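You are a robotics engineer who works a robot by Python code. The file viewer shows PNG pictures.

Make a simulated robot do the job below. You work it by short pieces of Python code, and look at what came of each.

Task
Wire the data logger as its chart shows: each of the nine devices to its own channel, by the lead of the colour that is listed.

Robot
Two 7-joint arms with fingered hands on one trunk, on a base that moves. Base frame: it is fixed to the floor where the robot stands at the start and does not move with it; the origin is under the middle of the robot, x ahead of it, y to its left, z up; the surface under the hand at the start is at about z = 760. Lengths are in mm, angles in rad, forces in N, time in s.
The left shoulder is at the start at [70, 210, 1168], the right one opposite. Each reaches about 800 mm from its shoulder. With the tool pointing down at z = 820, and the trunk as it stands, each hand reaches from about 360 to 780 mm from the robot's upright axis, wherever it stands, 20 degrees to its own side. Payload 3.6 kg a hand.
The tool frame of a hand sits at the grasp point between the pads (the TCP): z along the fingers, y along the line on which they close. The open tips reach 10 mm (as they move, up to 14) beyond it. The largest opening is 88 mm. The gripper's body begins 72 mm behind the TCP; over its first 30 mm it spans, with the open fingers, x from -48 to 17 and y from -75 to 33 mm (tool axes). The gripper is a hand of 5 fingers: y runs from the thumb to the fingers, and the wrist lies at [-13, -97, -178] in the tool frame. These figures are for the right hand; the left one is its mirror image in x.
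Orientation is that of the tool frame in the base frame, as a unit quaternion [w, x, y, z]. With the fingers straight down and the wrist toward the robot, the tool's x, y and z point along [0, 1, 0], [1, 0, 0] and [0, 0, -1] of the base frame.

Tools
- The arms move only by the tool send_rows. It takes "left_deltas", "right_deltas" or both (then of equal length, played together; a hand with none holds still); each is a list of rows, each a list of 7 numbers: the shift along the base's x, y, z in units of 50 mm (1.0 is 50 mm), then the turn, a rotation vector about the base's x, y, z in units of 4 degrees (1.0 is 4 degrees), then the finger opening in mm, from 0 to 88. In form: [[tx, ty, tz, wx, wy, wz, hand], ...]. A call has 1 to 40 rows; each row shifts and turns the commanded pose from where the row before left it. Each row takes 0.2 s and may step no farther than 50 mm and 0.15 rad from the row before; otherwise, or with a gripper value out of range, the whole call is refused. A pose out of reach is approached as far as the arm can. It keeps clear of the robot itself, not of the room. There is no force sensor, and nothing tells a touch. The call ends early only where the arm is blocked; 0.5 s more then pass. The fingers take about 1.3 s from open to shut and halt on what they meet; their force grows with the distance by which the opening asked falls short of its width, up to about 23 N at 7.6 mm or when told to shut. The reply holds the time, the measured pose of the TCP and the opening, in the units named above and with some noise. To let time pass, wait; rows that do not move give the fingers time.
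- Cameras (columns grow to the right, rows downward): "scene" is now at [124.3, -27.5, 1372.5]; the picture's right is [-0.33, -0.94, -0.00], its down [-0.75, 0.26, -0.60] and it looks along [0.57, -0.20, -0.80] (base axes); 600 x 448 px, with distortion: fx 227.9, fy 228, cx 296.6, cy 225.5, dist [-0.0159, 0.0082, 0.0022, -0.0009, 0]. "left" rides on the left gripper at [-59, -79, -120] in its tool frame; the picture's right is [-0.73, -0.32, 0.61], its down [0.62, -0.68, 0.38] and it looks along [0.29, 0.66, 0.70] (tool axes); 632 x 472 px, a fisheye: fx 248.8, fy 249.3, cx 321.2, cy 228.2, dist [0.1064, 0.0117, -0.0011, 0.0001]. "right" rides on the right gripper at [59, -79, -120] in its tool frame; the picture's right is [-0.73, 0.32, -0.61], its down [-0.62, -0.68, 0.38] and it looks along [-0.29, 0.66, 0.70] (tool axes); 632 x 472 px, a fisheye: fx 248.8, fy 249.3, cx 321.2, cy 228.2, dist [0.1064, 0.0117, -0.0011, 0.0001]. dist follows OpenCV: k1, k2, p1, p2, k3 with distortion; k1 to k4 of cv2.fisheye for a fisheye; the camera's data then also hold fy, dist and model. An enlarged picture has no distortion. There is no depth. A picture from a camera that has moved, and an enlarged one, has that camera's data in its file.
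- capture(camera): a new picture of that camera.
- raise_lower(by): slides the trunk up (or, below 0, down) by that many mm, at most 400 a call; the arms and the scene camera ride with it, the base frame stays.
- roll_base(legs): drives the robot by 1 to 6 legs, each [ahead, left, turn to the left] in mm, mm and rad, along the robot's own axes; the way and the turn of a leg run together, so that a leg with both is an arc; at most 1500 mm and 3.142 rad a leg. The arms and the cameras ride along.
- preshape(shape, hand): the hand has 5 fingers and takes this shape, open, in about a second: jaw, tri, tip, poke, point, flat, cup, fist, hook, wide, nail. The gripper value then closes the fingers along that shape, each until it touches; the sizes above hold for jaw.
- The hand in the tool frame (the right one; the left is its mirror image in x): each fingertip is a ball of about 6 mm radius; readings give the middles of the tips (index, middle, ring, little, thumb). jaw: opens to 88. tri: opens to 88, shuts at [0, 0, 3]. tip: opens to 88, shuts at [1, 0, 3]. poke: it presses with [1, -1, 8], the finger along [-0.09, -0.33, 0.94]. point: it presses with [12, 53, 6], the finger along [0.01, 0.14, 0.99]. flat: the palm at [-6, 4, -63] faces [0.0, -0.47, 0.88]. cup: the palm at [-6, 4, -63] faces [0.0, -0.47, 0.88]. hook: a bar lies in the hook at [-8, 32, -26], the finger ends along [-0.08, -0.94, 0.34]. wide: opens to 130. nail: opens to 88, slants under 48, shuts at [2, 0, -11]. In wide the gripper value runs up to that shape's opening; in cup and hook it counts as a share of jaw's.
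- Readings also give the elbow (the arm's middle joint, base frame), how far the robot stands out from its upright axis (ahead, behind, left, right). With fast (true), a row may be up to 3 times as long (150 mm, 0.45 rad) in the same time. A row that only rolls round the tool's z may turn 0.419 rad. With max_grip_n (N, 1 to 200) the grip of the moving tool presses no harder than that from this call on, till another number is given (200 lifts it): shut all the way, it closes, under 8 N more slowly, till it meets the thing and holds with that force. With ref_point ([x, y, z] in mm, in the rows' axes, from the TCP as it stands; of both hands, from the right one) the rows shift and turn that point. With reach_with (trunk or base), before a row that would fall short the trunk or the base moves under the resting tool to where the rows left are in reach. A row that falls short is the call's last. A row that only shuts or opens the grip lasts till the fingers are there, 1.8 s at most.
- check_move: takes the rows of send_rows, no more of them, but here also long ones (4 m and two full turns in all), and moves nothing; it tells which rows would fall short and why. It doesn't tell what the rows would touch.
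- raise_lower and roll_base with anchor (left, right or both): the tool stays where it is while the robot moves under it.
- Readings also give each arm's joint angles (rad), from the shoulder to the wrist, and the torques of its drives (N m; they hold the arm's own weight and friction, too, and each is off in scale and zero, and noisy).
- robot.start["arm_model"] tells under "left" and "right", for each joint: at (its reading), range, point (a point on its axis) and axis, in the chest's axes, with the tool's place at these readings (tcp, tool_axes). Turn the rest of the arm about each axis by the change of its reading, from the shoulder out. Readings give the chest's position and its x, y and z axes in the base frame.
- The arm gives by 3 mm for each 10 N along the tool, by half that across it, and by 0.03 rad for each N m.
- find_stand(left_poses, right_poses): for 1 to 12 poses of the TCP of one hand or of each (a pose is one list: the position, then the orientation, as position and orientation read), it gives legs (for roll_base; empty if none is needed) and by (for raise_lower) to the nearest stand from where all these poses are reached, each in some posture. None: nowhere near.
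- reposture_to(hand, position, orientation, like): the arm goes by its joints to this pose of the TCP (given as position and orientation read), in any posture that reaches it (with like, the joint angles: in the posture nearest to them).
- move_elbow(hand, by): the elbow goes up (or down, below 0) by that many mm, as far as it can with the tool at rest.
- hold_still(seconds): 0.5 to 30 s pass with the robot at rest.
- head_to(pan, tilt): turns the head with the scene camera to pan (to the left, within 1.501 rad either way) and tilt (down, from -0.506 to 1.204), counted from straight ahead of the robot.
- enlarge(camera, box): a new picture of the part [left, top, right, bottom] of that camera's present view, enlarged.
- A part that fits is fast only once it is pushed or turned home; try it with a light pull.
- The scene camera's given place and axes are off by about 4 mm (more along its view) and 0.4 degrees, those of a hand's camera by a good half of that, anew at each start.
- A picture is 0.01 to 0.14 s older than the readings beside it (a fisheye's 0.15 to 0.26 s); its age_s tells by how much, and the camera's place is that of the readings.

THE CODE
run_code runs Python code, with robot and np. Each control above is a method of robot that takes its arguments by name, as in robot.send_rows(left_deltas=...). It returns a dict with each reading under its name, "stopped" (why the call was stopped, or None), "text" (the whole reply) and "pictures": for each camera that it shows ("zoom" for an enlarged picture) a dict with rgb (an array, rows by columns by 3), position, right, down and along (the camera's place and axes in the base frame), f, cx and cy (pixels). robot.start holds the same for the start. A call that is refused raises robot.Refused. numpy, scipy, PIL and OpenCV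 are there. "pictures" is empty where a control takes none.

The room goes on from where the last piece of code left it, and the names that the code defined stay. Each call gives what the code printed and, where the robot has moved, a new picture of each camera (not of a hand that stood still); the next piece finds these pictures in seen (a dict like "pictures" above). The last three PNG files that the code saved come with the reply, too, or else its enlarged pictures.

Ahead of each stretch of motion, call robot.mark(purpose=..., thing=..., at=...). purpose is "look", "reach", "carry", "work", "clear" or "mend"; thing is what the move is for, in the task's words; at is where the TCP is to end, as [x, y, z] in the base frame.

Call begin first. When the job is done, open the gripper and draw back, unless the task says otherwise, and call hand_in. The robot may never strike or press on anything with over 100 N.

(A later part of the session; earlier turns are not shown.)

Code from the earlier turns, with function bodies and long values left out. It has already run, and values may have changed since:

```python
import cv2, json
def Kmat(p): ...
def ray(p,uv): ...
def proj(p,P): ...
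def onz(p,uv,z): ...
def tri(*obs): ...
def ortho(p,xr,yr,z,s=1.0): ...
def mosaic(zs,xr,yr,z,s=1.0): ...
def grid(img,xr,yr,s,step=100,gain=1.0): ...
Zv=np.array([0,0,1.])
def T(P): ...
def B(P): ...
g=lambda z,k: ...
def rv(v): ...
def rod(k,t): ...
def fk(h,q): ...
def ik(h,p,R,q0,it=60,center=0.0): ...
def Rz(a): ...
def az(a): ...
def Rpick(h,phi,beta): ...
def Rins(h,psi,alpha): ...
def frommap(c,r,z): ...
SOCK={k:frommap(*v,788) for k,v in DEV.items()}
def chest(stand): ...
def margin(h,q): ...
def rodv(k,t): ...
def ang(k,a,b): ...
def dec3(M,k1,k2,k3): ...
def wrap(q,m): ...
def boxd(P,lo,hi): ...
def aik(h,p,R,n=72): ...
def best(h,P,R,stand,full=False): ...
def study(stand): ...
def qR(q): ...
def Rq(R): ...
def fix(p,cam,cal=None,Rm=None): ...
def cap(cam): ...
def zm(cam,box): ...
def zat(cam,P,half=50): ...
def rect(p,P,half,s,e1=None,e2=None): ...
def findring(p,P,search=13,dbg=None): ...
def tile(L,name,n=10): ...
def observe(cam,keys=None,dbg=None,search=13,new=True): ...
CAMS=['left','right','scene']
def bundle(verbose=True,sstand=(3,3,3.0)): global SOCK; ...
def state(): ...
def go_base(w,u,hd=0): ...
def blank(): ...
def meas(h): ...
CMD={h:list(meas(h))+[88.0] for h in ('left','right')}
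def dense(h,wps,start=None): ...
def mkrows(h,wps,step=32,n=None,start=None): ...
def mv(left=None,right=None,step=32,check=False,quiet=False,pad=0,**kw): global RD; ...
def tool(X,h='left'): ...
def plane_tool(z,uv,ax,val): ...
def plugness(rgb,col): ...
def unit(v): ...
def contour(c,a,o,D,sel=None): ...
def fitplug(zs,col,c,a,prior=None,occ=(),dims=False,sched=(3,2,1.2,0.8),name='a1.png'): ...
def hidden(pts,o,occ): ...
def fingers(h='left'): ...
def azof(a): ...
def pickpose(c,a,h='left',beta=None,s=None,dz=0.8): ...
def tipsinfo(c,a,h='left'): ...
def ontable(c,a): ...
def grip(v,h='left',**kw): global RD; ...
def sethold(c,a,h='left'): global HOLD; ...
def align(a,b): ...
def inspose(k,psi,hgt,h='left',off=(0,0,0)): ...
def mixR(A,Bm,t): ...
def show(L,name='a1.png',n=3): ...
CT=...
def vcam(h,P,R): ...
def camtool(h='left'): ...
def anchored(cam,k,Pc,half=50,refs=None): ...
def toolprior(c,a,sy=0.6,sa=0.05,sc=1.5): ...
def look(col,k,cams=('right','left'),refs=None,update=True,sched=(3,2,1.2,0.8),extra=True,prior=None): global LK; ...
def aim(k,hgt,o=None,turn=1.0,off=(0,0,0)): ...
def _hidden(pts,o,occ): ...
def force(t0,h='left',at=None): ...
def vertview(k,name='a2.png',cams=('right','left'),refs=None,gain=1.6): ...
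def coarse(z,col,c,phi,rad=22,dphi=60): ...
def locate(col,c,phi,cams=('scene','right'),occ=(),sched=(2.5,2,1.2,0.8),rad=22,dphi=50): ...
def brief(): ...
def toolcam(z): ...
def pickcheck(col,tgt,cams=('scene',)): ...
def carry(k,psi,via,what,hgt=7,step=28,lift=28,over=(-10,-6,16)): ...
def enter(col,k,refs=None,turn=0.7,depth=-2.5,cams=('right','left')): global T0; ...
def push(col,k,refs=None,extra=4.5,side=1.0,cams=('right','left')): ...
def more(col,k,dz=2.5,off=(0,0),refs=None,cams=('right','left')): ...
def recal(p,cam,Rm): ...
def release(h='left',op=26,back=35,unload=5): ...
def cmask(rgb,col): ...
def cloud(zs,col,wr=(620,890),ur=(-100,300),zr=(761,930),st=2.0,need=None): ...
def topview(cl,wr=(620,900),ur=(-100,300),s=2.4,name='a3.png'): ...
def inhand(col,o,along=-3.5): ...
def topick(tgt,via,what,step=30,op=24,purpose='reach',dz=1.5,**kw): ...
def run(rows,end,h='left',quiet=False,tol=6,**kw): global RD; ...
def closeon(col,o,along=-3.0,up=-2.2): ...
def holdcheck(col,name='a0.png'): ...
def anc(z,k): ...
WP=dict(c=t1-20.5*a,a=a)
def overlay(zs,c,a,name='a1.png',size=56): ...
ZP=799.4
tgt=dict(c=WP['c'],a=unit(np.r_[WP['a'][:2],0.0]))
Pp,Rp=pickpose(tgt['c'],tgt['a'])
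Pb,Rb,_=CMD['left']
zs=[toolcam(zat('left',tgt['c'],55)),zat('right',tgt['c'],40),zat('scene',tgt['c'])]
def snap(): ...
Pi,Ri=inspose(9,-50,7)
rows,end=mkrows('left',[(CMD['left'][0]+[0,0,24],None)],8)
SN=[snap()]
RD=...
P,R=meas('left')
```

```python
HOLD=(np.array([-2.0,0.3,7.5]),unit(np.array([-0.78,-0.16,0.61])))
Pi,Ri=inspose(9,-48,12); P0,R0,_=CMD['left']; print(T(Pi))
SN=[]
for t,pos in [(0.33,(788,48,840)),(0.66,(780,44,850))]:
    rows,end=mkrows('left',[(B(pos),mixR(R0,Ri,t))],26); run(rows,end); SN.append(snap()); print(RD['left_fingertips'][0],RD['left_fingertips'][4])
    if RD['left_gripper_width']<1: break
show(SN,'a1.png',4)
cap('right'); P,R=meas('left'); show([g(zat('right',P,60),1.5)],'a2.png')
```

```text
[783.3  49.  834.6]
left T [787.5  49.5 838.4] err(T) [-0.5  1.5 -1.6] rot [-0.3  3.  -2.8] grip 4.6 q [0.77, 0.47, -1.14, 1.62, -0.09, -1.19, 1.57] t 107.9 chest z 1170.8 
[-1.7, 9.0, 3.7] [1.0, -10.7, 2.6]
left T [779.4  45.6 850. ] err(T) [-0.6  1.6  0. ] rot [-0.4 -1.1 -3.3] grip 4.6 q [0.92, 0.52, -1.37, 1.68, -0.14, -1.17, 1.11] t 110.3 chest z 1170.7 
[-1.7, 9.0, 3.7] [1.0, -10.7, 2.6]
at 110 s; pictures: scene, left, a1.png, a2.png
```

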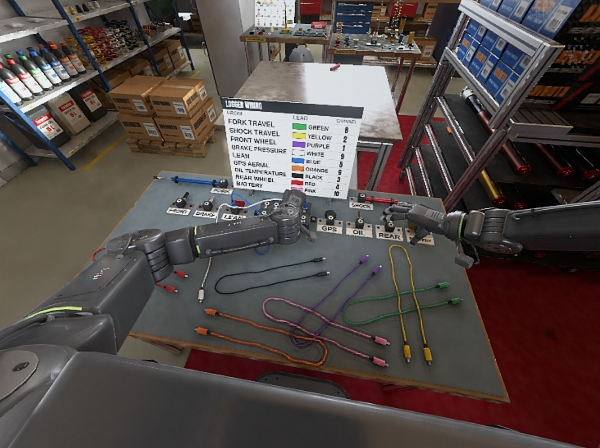

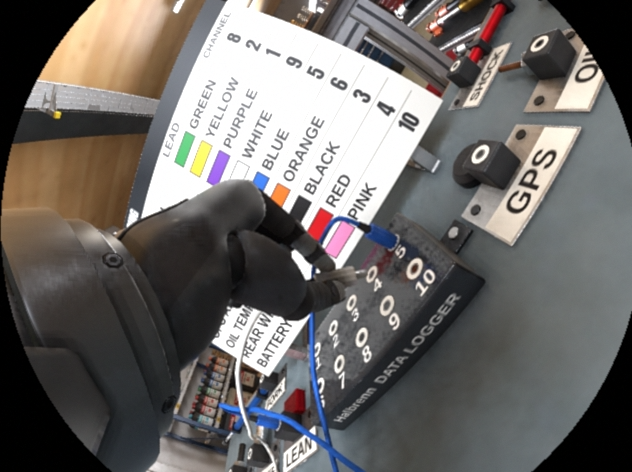

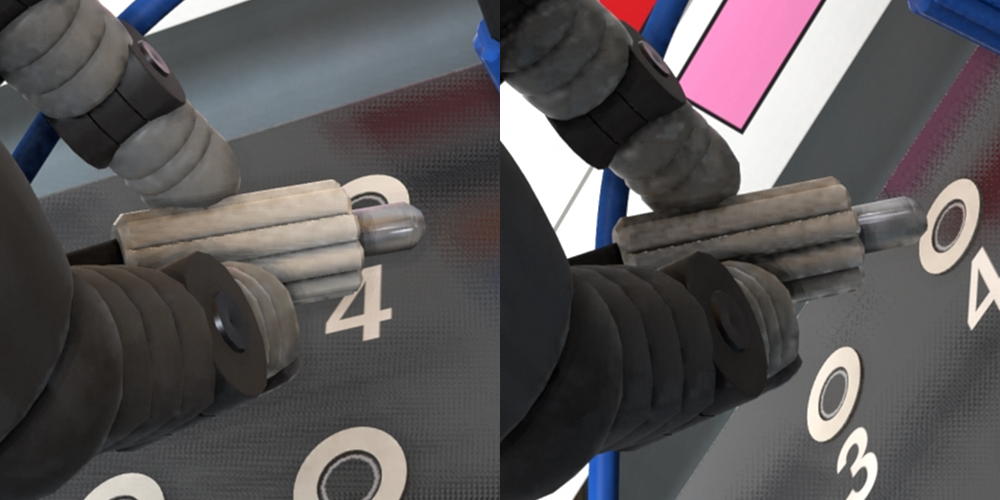

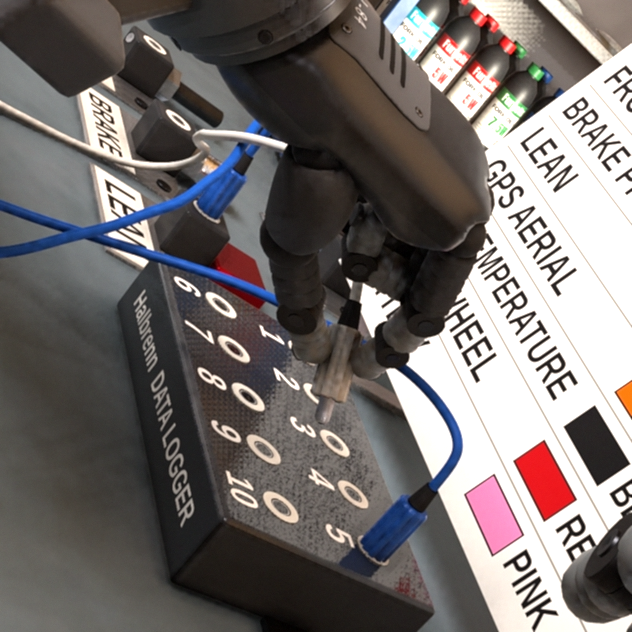

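```python
SN=[]
for P_,R_,st in [(Pi+B([-3,-3,10]),Ri,26),(Pi,Ri,6)]:
    rows,end=mkrows('left',[(P_,R_)],st); run(rows,end); SN.append(snap()); print(RD['left_fingertips'][0],RD['left_fingertips'][4])
    if RD['left_gripper_width']<1: break
show(SN,'a0.png',4)
def twoview(k,refs=None,cams=('right','left'),hgt=None,gain=2.0,name='a2.png'):
    # upright views of the socket with a mm scale, for reading the pin's place by eye
    global TV
    ims=[];TV=[]
    for cam in cams:
        cap(cam); z,b=anchored(cam,k,SOCK[k]+[0,0,18],half=52,refs=refs)
        if z is None: continue
        print(cam,None if b is None else (b[0],T(b[1])),end=' ')
        v=unit(SOCK[k]-z['position']); n=unit(np.cross(v,Zv)); up=unit(np.cross(n,v)); C=SOCK[k]+[0,0,16]
        im=(255*np.clip(rect(z,C,28,10,n,-up)/255*gain,0,1)**0.8).astype(np.uint8); TV.append((z,C,n,up))
        for s in (-6.3,0,6.3):
            for hh in np.arange(0,46,5.):
                X=SOCK[k]+s*n+[0,0,hh]; d=X-z['position']; X=z['position']+d*((C-z['position'])@v)/(d@v); cv2.circle(im,(int((28+(X-C)@n)*160),int((28-(X-C)@up)*160)),20,(255,255,0),-1,cv2.LINE_AA,4)
        ims.append(im)
    print(); show(ims,name)
def tvray(i,px):
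    z,C,n,up=TV[i]; X=C+(px[0]/10-28)*n-(px[1]/10-28)*up; return z,proj(z,X)
twoview(9,refs=[10,4,8])
```

```text
left T [780.8  46.8 843.5] err(T) [ 0.5  0.8 -1.1] rot [ 2.3  6.3 -4.7] grip 4.6 q [1.07, 0.54, -1.64, 1.67, -0.15, -1.06, 0.65] t 113.0 chest z 1171.3 
[-1.7, 9.0, 3.7] [1.0, -10.7, 2.6]
left T [782.2  50.1 833.5] err(T) [-1.2  1.  -1.1] rot [ 4.   6.8 -3.8] grip 4.6 q [1.06, 0.53, -1.64, 1.64, -0.17, -1.04, 0.66] t 114.7 chest z 1171.3 
[-0.7, 7.8, 3.4] [1.0, -10.7, 2.6]
right (9, array([-0.3, -0.4, -1.2])) left (9, array([-0. , -0.3, -0.2]))
at 115 s; pictures: scene, left, a0.png, a2.png
```

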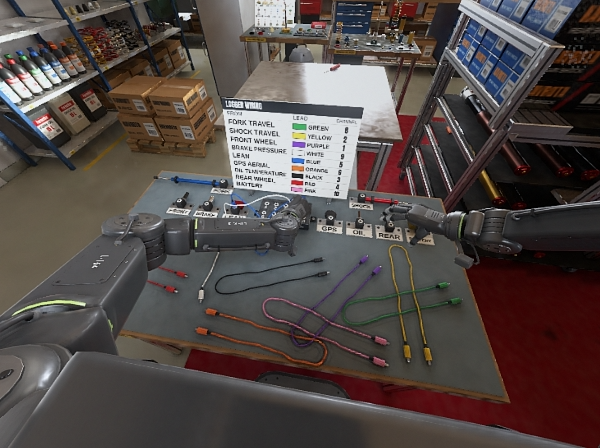

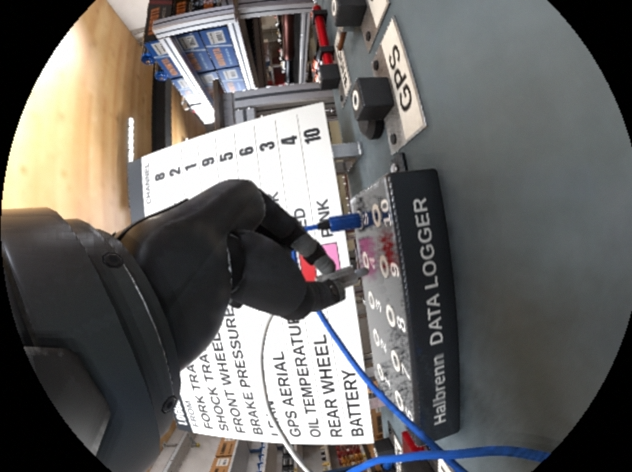

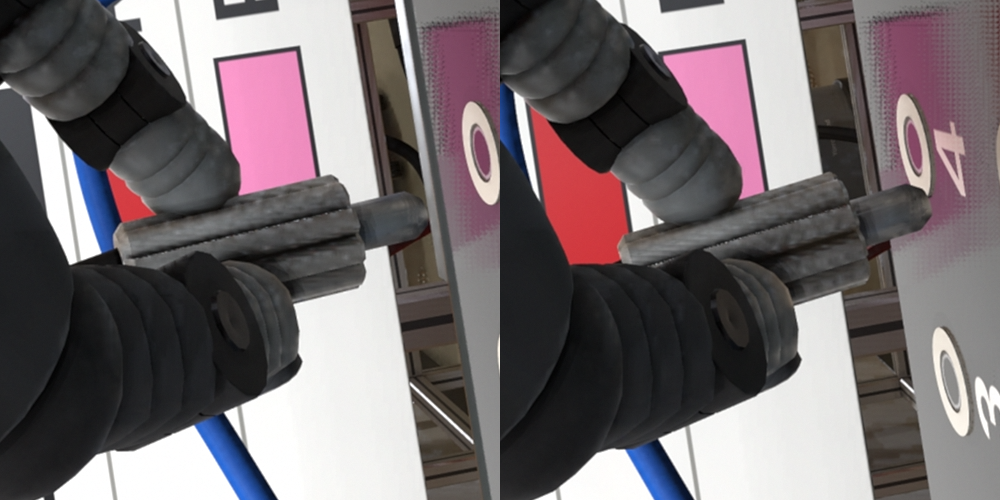

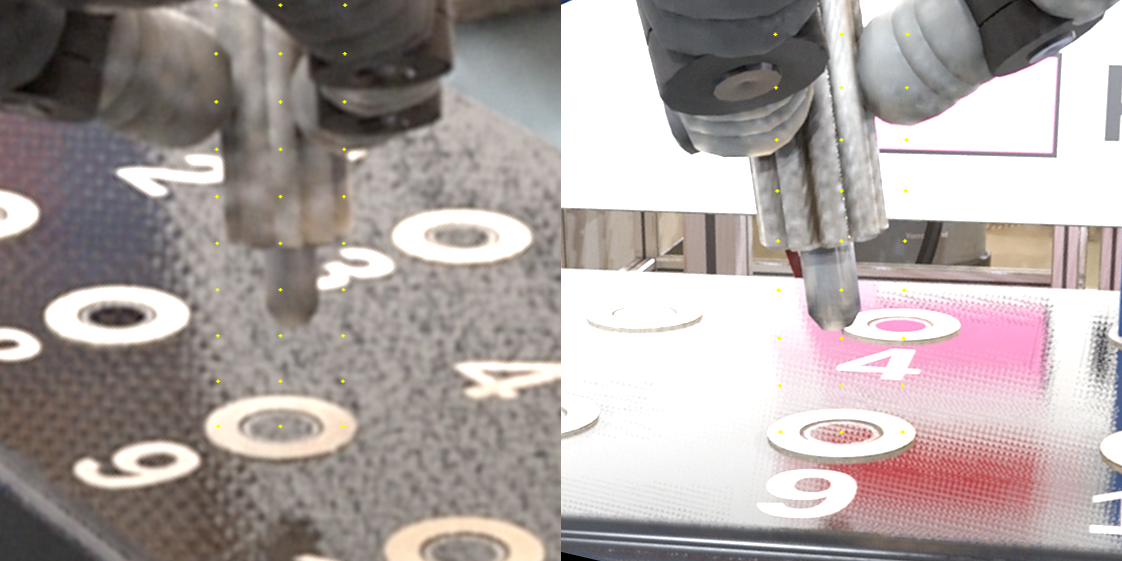

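```python
def manual(k,t0,u0,t1,u1):
    global LK
    X,e=tri(tvray(0,t0),tvray(1,t1)); ns=[]
    for i,(t,u) in enumerate(((t0,u0),(t1,u1))): ns.append(np.cross(ray(*tvray(i,t)),ray(*tvray(i,u))))
    a=unit(np.cross(*ns)); a*=-np.sign(a[2]); LK=dict(tip=X+2.5*a,a=a,c=X-20.5*a); sethold(LK['c'],a); print('tip-sock',T(LK['tip']-SOCK[k]),'tilt%',T(a)[:2]*100,e)
manual(9,(293,303),(284,140),(274,305),(251,150))
T0=RD['left_joint torques']
Pn,Rn=aim(9,3,turn=0.85); robot.mark(purpose='carry',thing='white lead to channel 9',at=[float(x) for x in Pn])
SN=[snap()]; rows,end=mkrows('left',[(Pn,Rn)],14); run(rows,end); SN.append(snap()); show(SN,'a0.png'); print(RD['left_fingertips'][0],RD['left_fingertips'][4])
twoview(9,refs=[10,4,8],gain=1.6)
```

```text
hold c [ 0.3  0.5 11.9] a [-85.3  -5.8  51.9] alpha 58.7
tip-sock [ 2.   0.6 10.3] tilt% [ -2.8 -15.1] [0.1, 0.1]
left T [780.3  46.2 826.4] err(T) [-0.4  1.5 -0.2] rot [ 1.2  1.7 -5.7] grip 0.0 q [1.05, 0.48, -1.67, 1.6, -0.21, -1.11, 0.59] t 117.2 chest z 1171.3 
[-2.0, -1.9, 1.1] [5.0, -2.3, 0.9]
right (9, array([-0.3, -0.4, -1.1])) left (9, array([-0.2,  0.1, -0.8]))
at 118 s; pictures: scene, left, a0.png, a2.png
```

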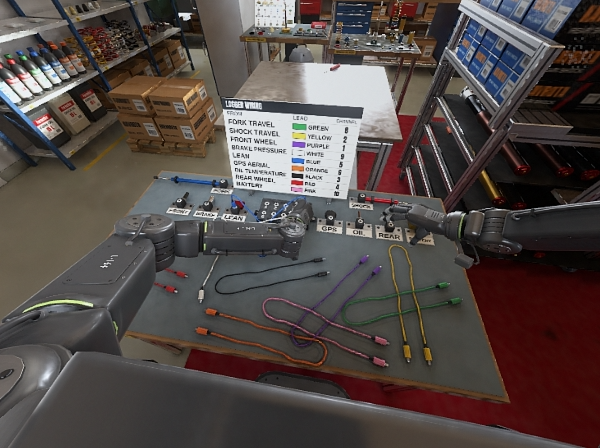

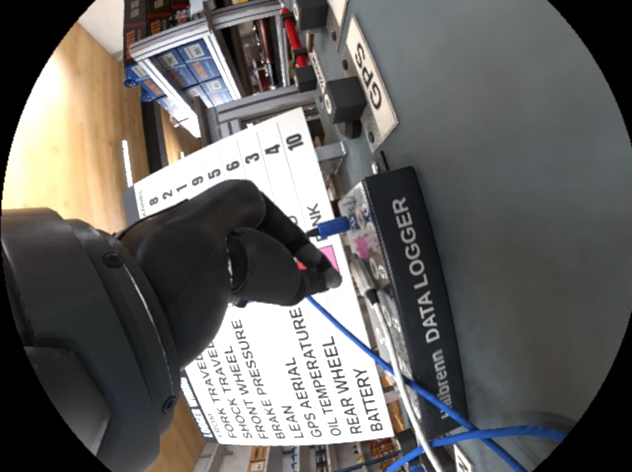

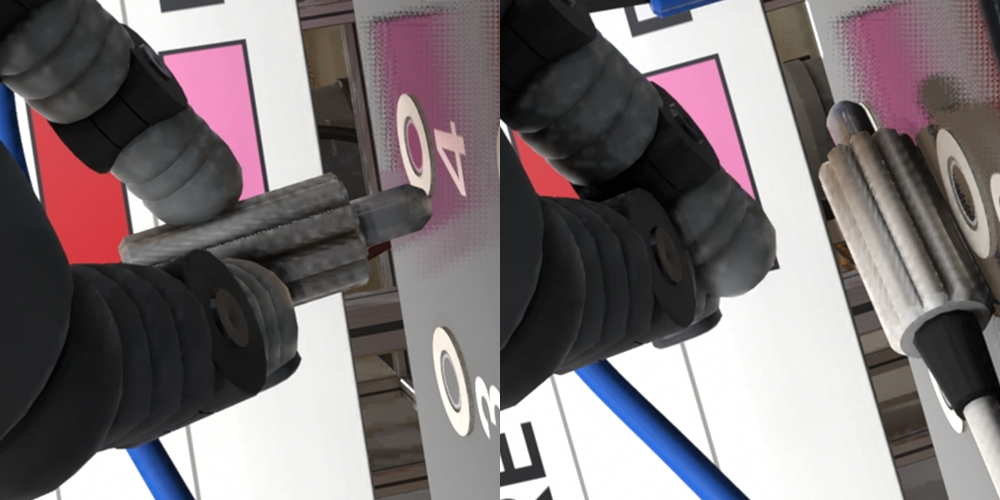

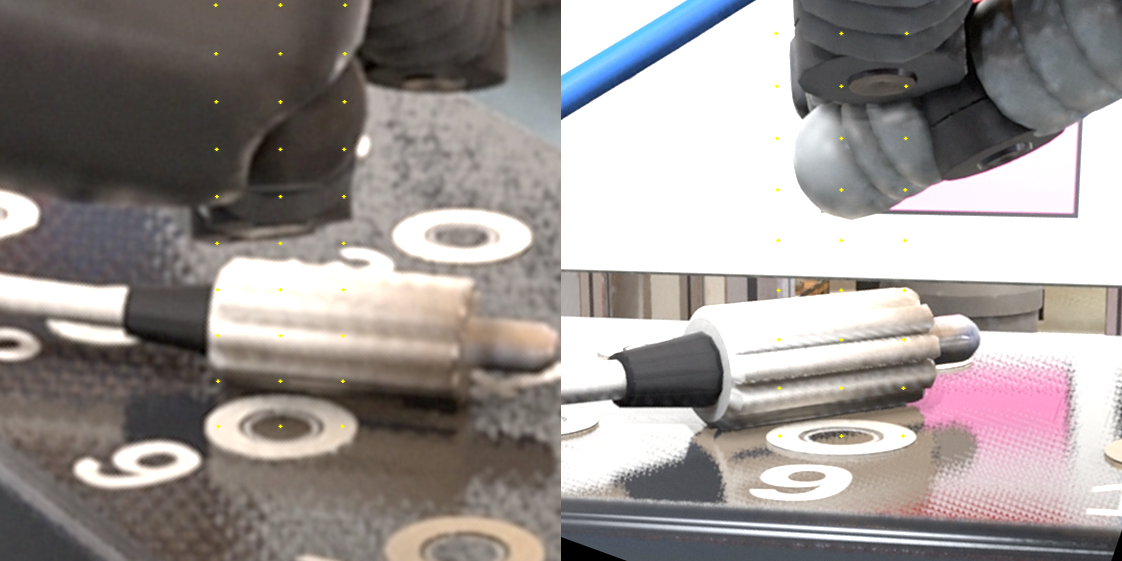

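```python
t1,e1=tri(tvray(0,(535,348)),tvray(1,(957-561,338))); t2,e2=tri(tvray(0,(126,311)),tvray(1,(620-561,379))); a=unit(t1-t2); print(T(t1),e1,T(t2),e2,np.linalg.norm(t1-t2),azof(a)+13.9)
WP=dict(c=t1-20.5*a,a=unit(np.r_[a[:2],0])); print(T(WP['c']))
Pb,Rb,_=CMD['left']; Rp=Rpick('left',azof(a),35)
robot.mark(purpose='mend',thing='white lead, first plug',at=[float(x) for x in B([765,45,885])])
rows,end=mkrows('left',[(B([772,42,850]),mixR(Rb,Rp,0.15),20),(B([765,45,885]),mixR(Rb,Rp,0.8),40)],30); run(rows,end)
RD=robot.preshape(shape='tri',hand='left'); CMD['left'][2]=88.; print(RD['left_fingertips'],RD['left_gripper_width'])
cap('right');cap('left'); P,R=meas('left'); show([g(zat('right',P,60),1.5),g(zat('left',P,90),1.3)],'a2.png')
```

```text
[813.   42.9 799.6] [0.0, 0.0] [782.   72.7 799.6] [0.0, 0.0] 43.10208228159184 -43.91207098328963
[798.2  57.1 799.6]
left T [765.   46.9 885.4] err(T) [0.  1.9 0.4] rot [-1.7  1.  -4.9] grip 39.4 q [0.54, 0.28, -0.7, 1.78, -0.16, -1.41, 1.31] t 122.1 chest z 1169.3 
[[-7.3, 49.4, 3.2], [7.1, 46.0, 4.2], [20.6, -6.1, -47.2], [31.0, -7.2, -51.3], [0.3, -49.6, 0.4]] 86.3
at 123 s; pictures: scene, left, a2.png
```

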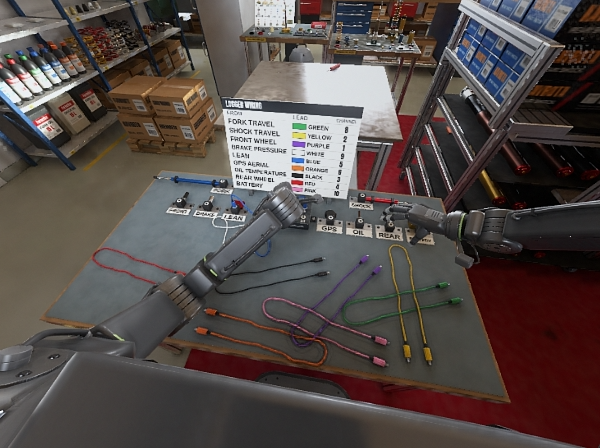

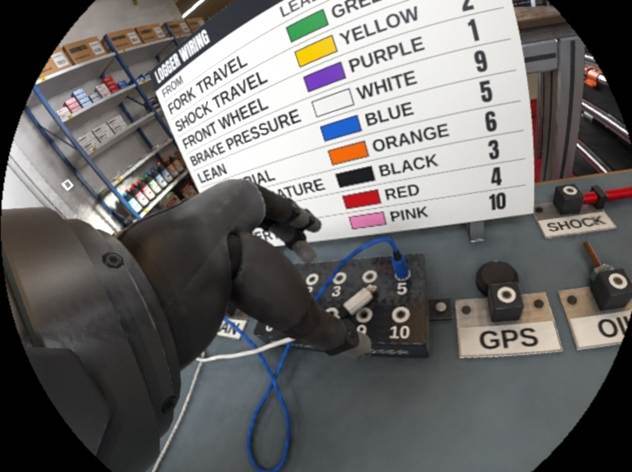

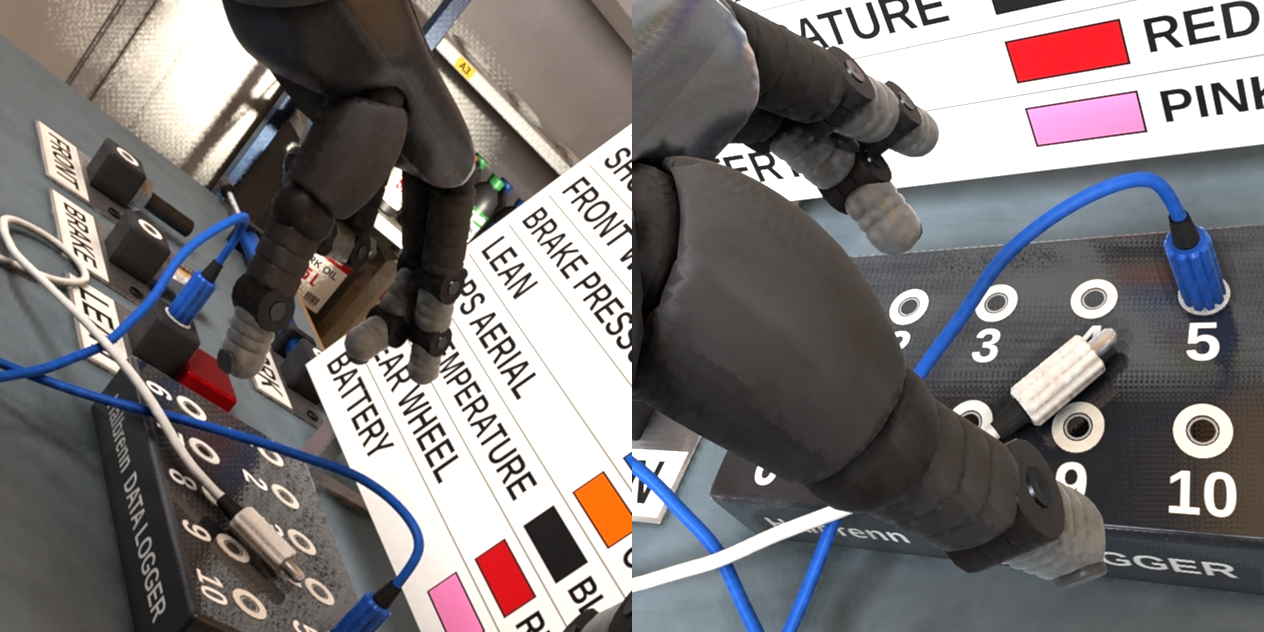

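```python
BETA=35; ROLL=10; GP=np.array([3.5,0,2.6]); SG_=-6.3
def tripose(c,a,dz=0.0,s=None,beta=None):
    p=az(azof(a)); R=rod(p,np.radians(ROLL))@Rpick('left',azof(a),beta or BETA); X=c+(SG_ if s is None else s)*p; X[2]=ZP+dz; return X-R@GP,R
def topick(tgt,via,what,step=30,op=24,purpose='reach',dz=3.0,above=((0,0,35),(0,0,10)),**kw):
    Pp,Rp=tripose(tgt['c'],tgt['a'],dz=dz,**kw); Pp=Pp+1.3*az(azof(tgt['a']))
    WL=list(via)+[(Pp+B(d),Rp,op) for d in above]
    r_=robot.check_move(left_deltas=mkrows('left',WL+[(Pp,Rp,op)],48)[0])
    if 'every row' not in r_['text']: print(r_['text']); raise RuntimeError('reach')
    robot.mark(purpose=purpose,thing=what,at=[float(x) for x in Pp])
    rows,end=mkrows('left',WL,step); rows2,end=mkrows('left',[(Pp,Rp,op)],5,start=end); run(rows+rows2,end)
def tipsinfo(c,a,h='left'):
    P,R=meas(h); ft=np.array(RD[h+'_fingertips']); p=az(azof(a)); n=np.cross(Zv,p)
    for nm,f in (('index',ft[0]),('middle',ft[1]),('thumb',ft[4])):
        d=P+R@f-c; print(nm,'along %.1f across %.1f up %.1f'%(d@p,d@n,d[2]),f)
def fingers(h='left'):
    P,R=meas(h); ft=np.array(RD[h+'_fingertips']); t=ft[4]; L=[]
    for i in (ft[0],ft[1]): L+=[(i+[0,2,0],7.5),(i+[0,6,-5],7),(i+[0,11,-10],8)]
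    L+=[(t+[0,-2,0],8.5),(t+[0,-4,-8],9),(t+[0,-7,-15],11),(t+[0,-8,-25],11),(t+[0,-8,-35],12),(np.array([0,-30,-48]),16),(np.array([0,-30,-65]),18)]
    return [(P+R@np.array(p,float),r) for p,r in L]
tgt=WP; Pp,Rp=tripose(tgt['c'],tgt['a'],dz=3); print(T(Pp))
topick(tgt,[(Pp+B([-32,-26,50]),Rp,24)],'white lead, first plug',purpose='mend',above=((-24,-22,24),(-2,-2,14)),step=20)
for cam in CAMS: cap(cam)
zs=[toolcam(zat('left',tgt['c'],55)),zat('right',tgt['c'],40)]
overlay(zs,tgt['c'],tgt['a'],size=80); tipsinfo(tgt['c'],tgt['a'])
```

```text
[794.2  60.  806.5]
left T [793.5  60.5 806.5] err(T) [-1.6  1.4  0. ] rot [ 3.6 -1.4 -5. ] grip 24.2 q [0.42, 0.2, -0.62, 1.52, -0.38, -1.09, 1.7] t 126.8 chest z 1169.5 
index along 2.6 across 17.0 up 10.8 [-7.2 18.3  4.2]
middle along -10.2 across 18.6 up 4.1 [ 7.2 18.6  2.5]
thumb along -4.5 across -19.7 up 2.3 [ -0.5 -19.4   1.8]
at 127 s; pictures: scene, left, a1.png
```

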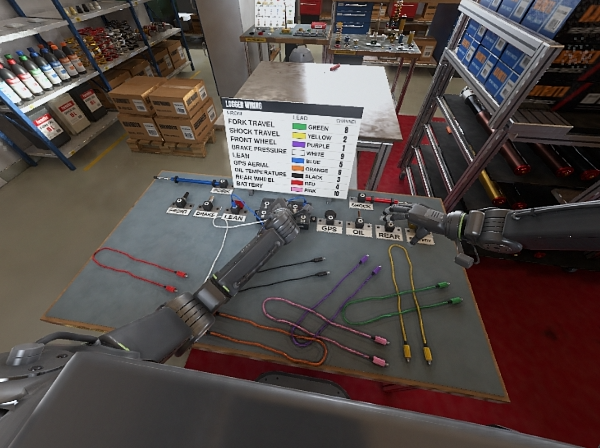

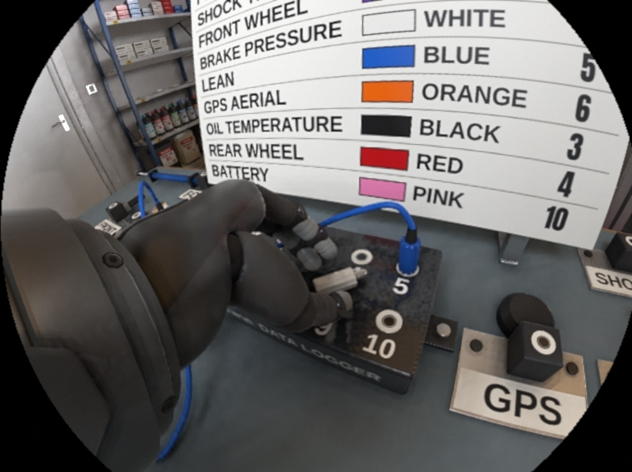

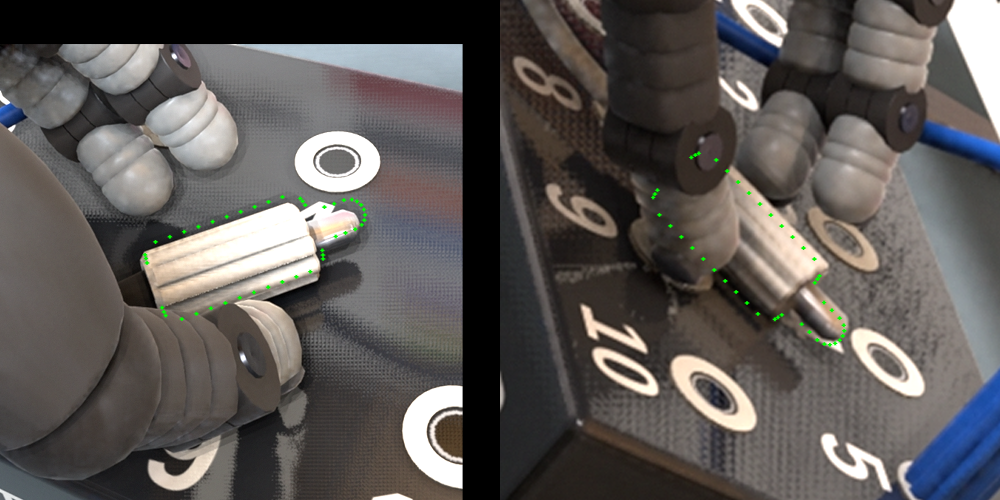

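```python
GN=18
def closeon(col,o,up=-1.3,s=None,beta=None):
    P,R=meas('left'); t0=RD['left_joint torques']; Pn,Rn=tripose(o['c'],o['a'],dz=up,s=s,beta=beta); D=Rz((azof(Rn[:,1])-azof(R[:,1])+180)%360-180)
    Pc=CMD['left'][0]+Pn-P; Pc[2]=Pn[2]
    rows,end=mkrows('left',[(Pc,D@CMD['left'][1],19)],3); run(rows+[[0,0,0,0,0,0,0.]]*3,(end[0],end[1],0.),max_grip_n=GN,tol=8)
    print('F',force(t0)[0],[RD['left_fingertips'][i] for i in (0,1,4)])
tgt=dict(c=WP['c']-0.8*az(azof(WP['a'])+90),a=WP['a'])
closeon('white',tgt); SN=[snap()]
robot.mark(purpose='carry',thing='white lead to channel 9',at=[float(x) for x in Pi])
rows,end=mkrows('left',[(CMD['left'][0]+[0,0,24],None)],8); run(rows,end); SN.append(snap()); print([RD['left_fingertips'][i] for i in (0,1,4)])
RD=robot.hold_still(seconds=1.5); SN.append(snap()); print(RD['left_gripper_width'],[RD['left_fingertips'][i] for i in (0,1,4)])
show(SN,'a1.png',4); cap('right'); P,R=meas('left'); show([g(zat('right',P,28),1.5)],'a2.png')
```

```text
left T [794.4  60.5 805.7] err(T) [-0.9  2.6  3.5] rot [-0.5 -3.4 -2.7] grip 4.5 q [0.42, 0.19, -0.62, 1.51, -0.39, -1.08, 1.71] t 129.3 chest z 1169.5 
F [-1.  -1.3 -3.4] [[-8.0, 6.8, 2.9], [5.8, 10.4, 3.0], [-1.0, -7.6, 1.1]]
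left T [794.7  59.5 825.4] err(T) [-0.6  1.6 -0.8] rot [ 0.6 -1.2 -1.9] grip 0.1 q [0.44, 0.21, -0.62, 1.57, -0.35, -1.15, 1.68] t 130.9 chest z 1170.5 
[[-8.9, 2.8, 4.1], [7.7, 1.9, 5.5], [-0.1, -4.1, 3.9]]
0.1 [[-9.4, -0.4, 3.7], [7.3, -1.1, 3.5], [-0.9, 1.2, 1.9]]
at 135 s; pictures: scene, left, a1.png, a2.png
```

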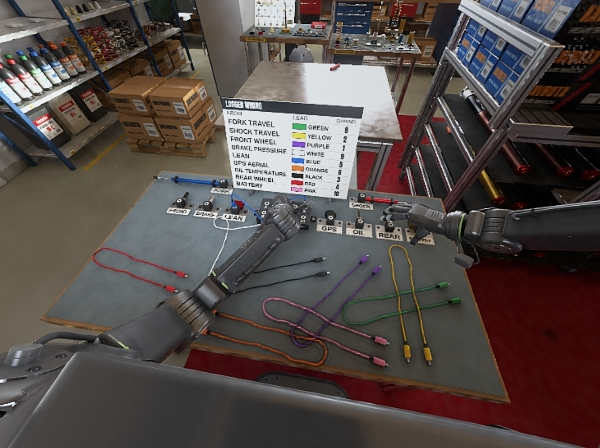

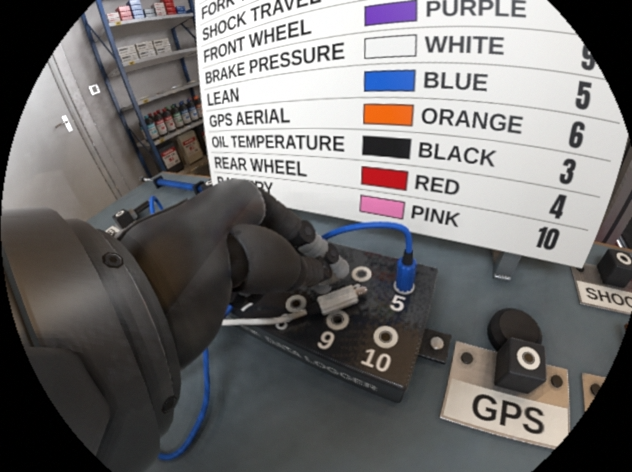

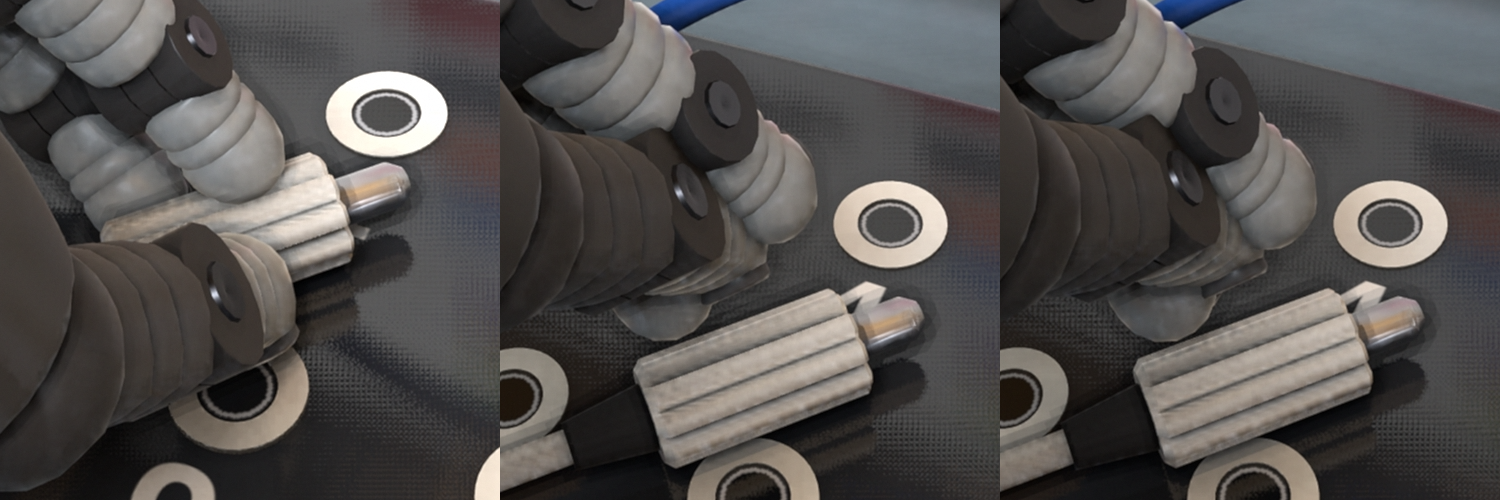

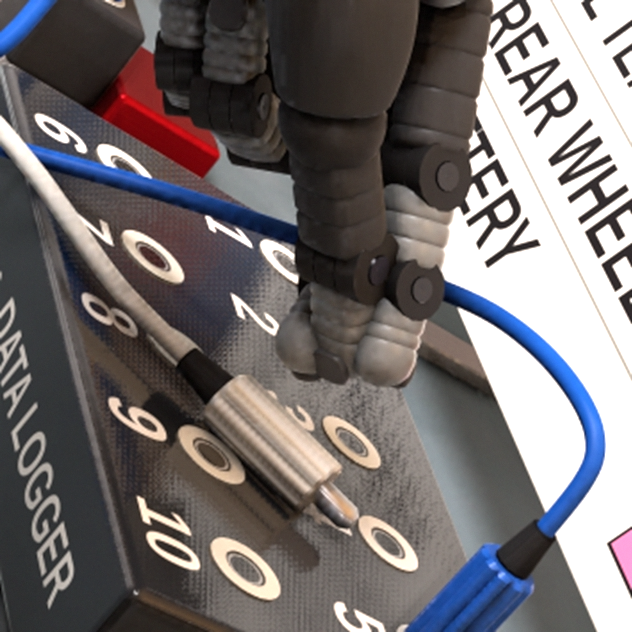

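```python
Rp=Rpick('left',azof(WP['a']),27)
robot.mark(purpose='mend',thing='white lead, first plug',at=[float(x) for x in B([778,42,845])])
rows,end=mkrows('left',[(B([778,42,845]),Rp,30)],16); run(rows,end)
RD=robot.preshape(shape='nail',hand='left'); print(RD['left_fingertips'],RD['left_gripper_width']); CMD['left'][2]=88.
run([[0,0,0,0,0,0,24.]]*2,(CMD['left'][0],CMD['left'][1],24.)); print(RD['left_fingertips'])
cap('right');cap('left');cap('scene'); P,R=meas('left'); zr=zat('right',P-10*R[:,2],28); zl=zat('left',P-10*R[:,2],55)
show([g(zr,1.6),g(zl,1.3)],'a2.png')
```

```text
left T [778.3  43.  845.1] err(T) [0.3 1.  0.1] rot [ 1.8 -3.1 -5.7] grip 30.7 q [0.48, 0.11, -0.53, 1.61, -0.21, -1.4, 1.47] t 137.9 chest z 1170.2 
[[-0.8, 48.0, 2.1], [7.9, -1.9, -37.2], [21.1, -6.1, -46.6], [30.1, -7.3, -52.3], [0.0, -49.2, 2.0]] 82.8
left T [778.3  42.9 845. ] err(T) [0.3 0.9 0. ] rot [ 1.8 -3.1 -5.7] grip 24.7 q [0.48, 0.11, -0.53, 1.61, -0.21, -1.4, 1.47] t 141.1 chest z 1170.2 
[[-0.2, 18.4, -10.1], [6.6, -2.7, -39.6], [21.1, -6.1, -46.6], [30.1, -7.3, -52.3], [-0.9, -19.2, -12.1]]
at 141 s; pictures: scene, left, a2.png
```

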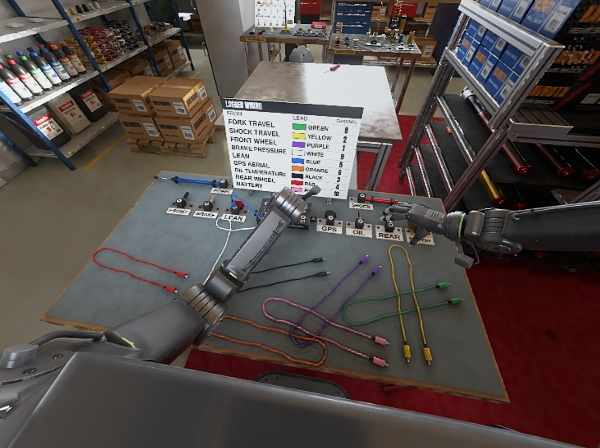

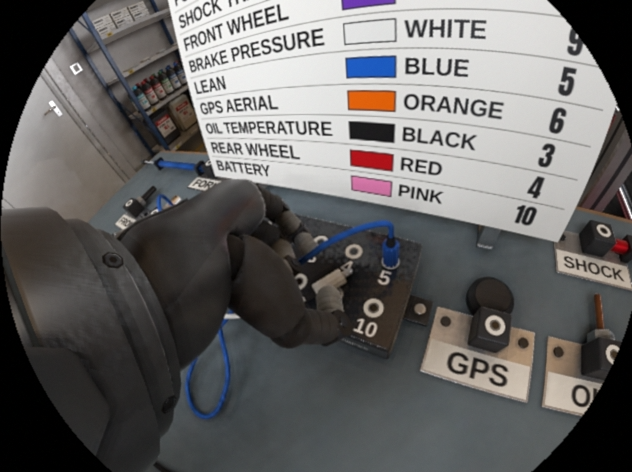

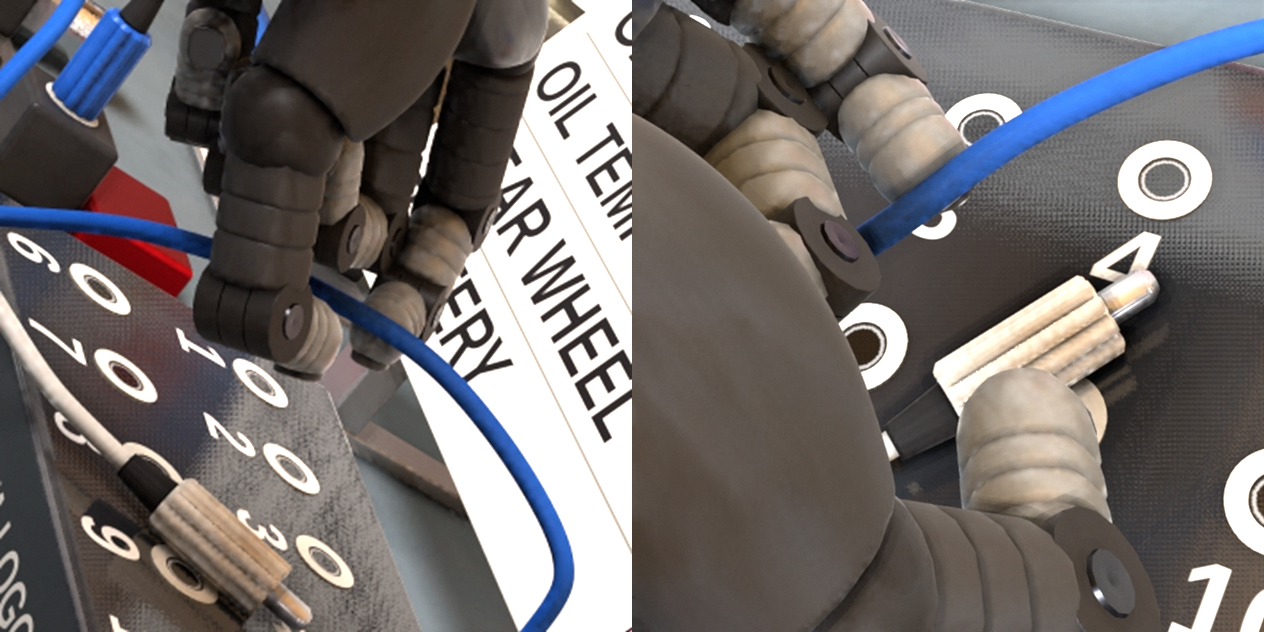

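```python
RD=robot.preshape(shape='tri',hand='left'); CMD['left'][2]=88.
Rp=rod(az(azof(WP['a'])),np.radians(6))@Rpick('left',azof(WP['a']),20)
print(best('left',WP['c']+[0,0,5],Rp,(163,-42,0,1170)),best('left',WP['c']+[0,0,5],Rp,(163,-42,0,1230)))
print(robot.check_move(left_deltas=mkrows('left',[(B([775,42,892]),Rp,88)],20)[0])['text'])
cap('right');cap('scene'); P,R=meas('left'); Cc=P+R@CT['left'][0]; zr=zat('right',Cc,45); zs_=zat('scene',Cc)
ims=[]
for z in (zr,zs_):
    im=g(z,1.8)
    for d,cc in ((np.array([1,0,0]),(255,0,0)),(np.array([0,1,0]),(0,255,0)),(np.array([0,0,1]),(0,120,255))):
        a,b=proj(z,[Cc,Cc+R@d*20]); cv2.line(im,tuple(a.astype(int).tolist()),tuple(b.astype(int).tolist()),cc,2)
    ims.append(im)
show(ims)
```

```text
(np.float64(0.31920351528041246), array([ 1.5,  0.2, -2.2,  1.3, -2.4,  1.1, -0.6]), array([ 533.3,  217.1, 1132.7])) (np.float64(0.36072858644976735), array([ 1.3,  0.2, -2.2,  1.2,  0.6, -1.1,  2.5]), array([ 523. ,  206.3, 1136. ]))
left hand would fall short: row 3, 4, 5 (row 3: the arm would meet the robot's body; short by 4.0 mm and 0.017 rad; another posture of the arm reaches the last pose; with reach_with the robot looks for a place from which the rows are in reach)
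left fingertips at the last pose, as now bent (base frame): [[810.0, -124.0, 898.0], [801.0, -114.0, 891.0], [736.0, -119.0, 927.0], [729.0, -110.0, 929.0], [721.0, -170.0, 885.0]]
at 143 s; pictures: scene, left, a1.png
```

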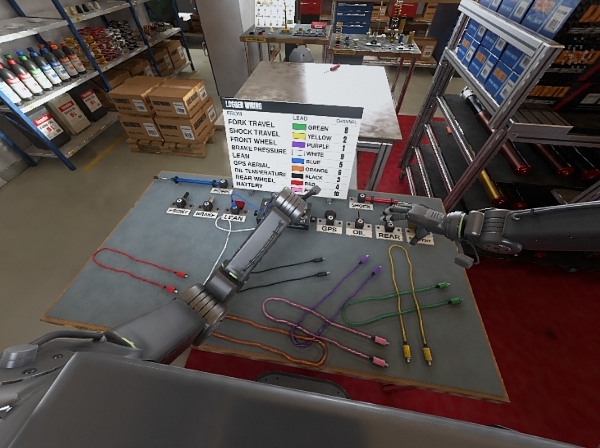

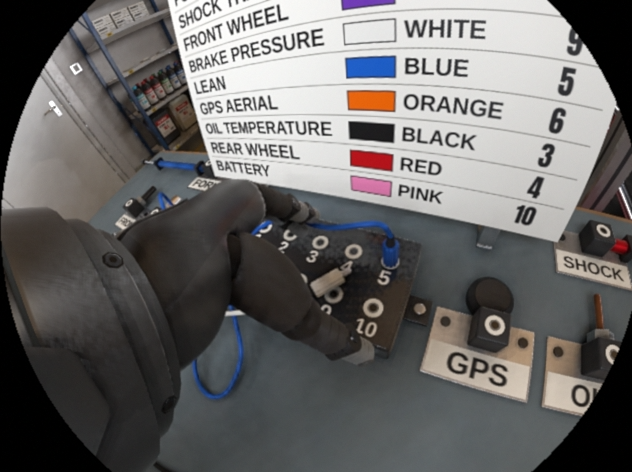

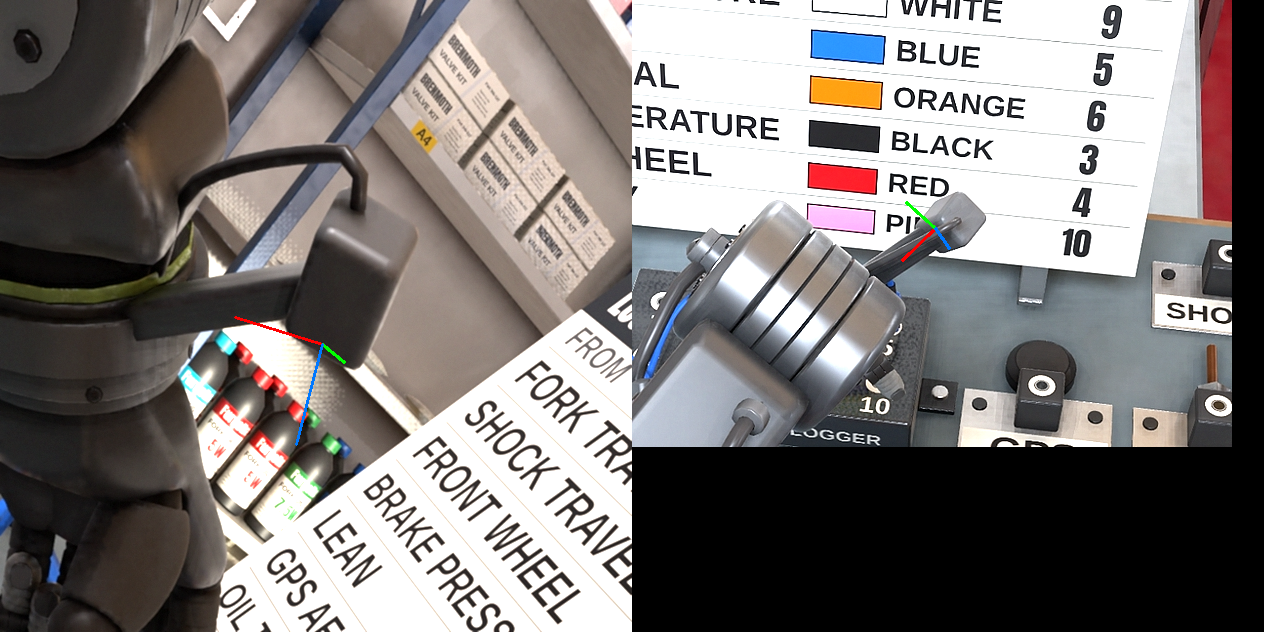

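```python
robot.mark(purpose='mend',thing='white lead, first plug',at=[float(x) for x in CMD['left'][0]])
RD=robot.move_elbow(hand='left',by=140); brief()
cap('right');cap('left'); P,R=meas('left'); show([g(zat('right',P,45),1.6),g(zm('left',[230,170,410,350]),1.3)],'a2.png')
```

```text
left T [778.3  42.9 845. ] err(T) [0.3 0.9 0. ] rot [ 1.8 -3.1 -5.7] grip 82.0 q [0.48, 0.11, -0.53, 1.61, -0.21, -1.4, 1.47] t 143.6 chest z 1170.2
at 145 s; pictures: scene, a2.png
```

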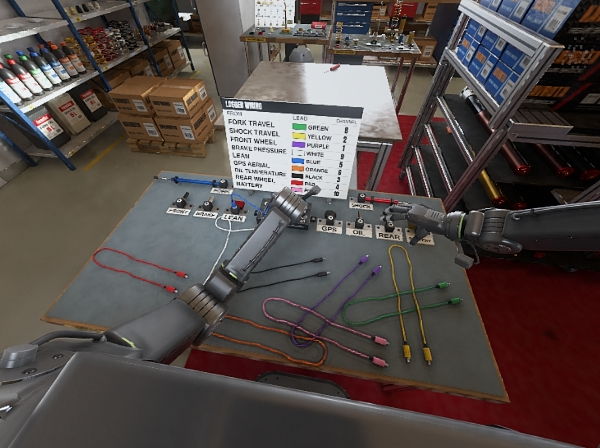

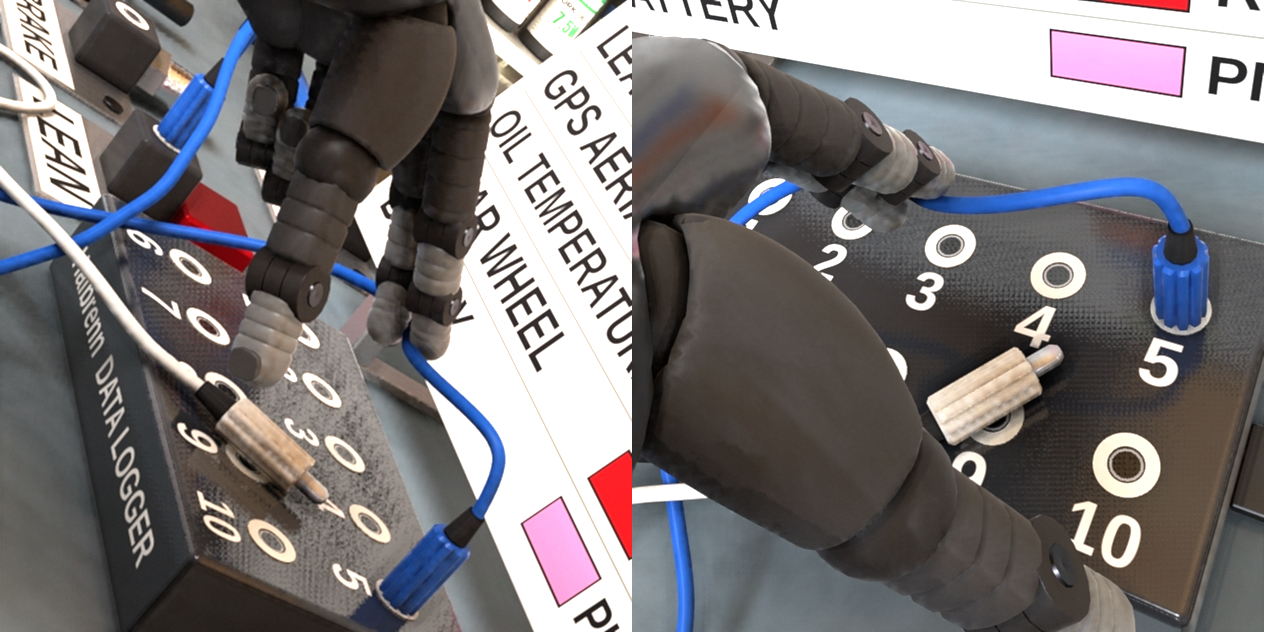

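```python
def sync():
    for h in ('left','right'): CMD[h][0],CMD[h][1]=meas(h)
def lift_trunk(by,**kw):
    global RD
    RD=robot.raise_lower(by=by,**kw); sync(); brief()
lift_trunk(55)
cap('right');cap('left'); P,R=meas('left'); show([g(zat('right',P-[0,0,40],55),1.6),g(zm('left',[230,170,430,370]),1.3)],'a2.png')
```

```text
left T [778.8  42.9 899.4] err(T) [0. 0. 0.] rot [0. 0. 0.] grip 83.1 q [0.48, 0.1, -0.52, 1.61, -0.22, -1.4, 1.46] t 146.7 chest z 1225.0
at 147 s; pictures: scene, right, left, a2.png
```

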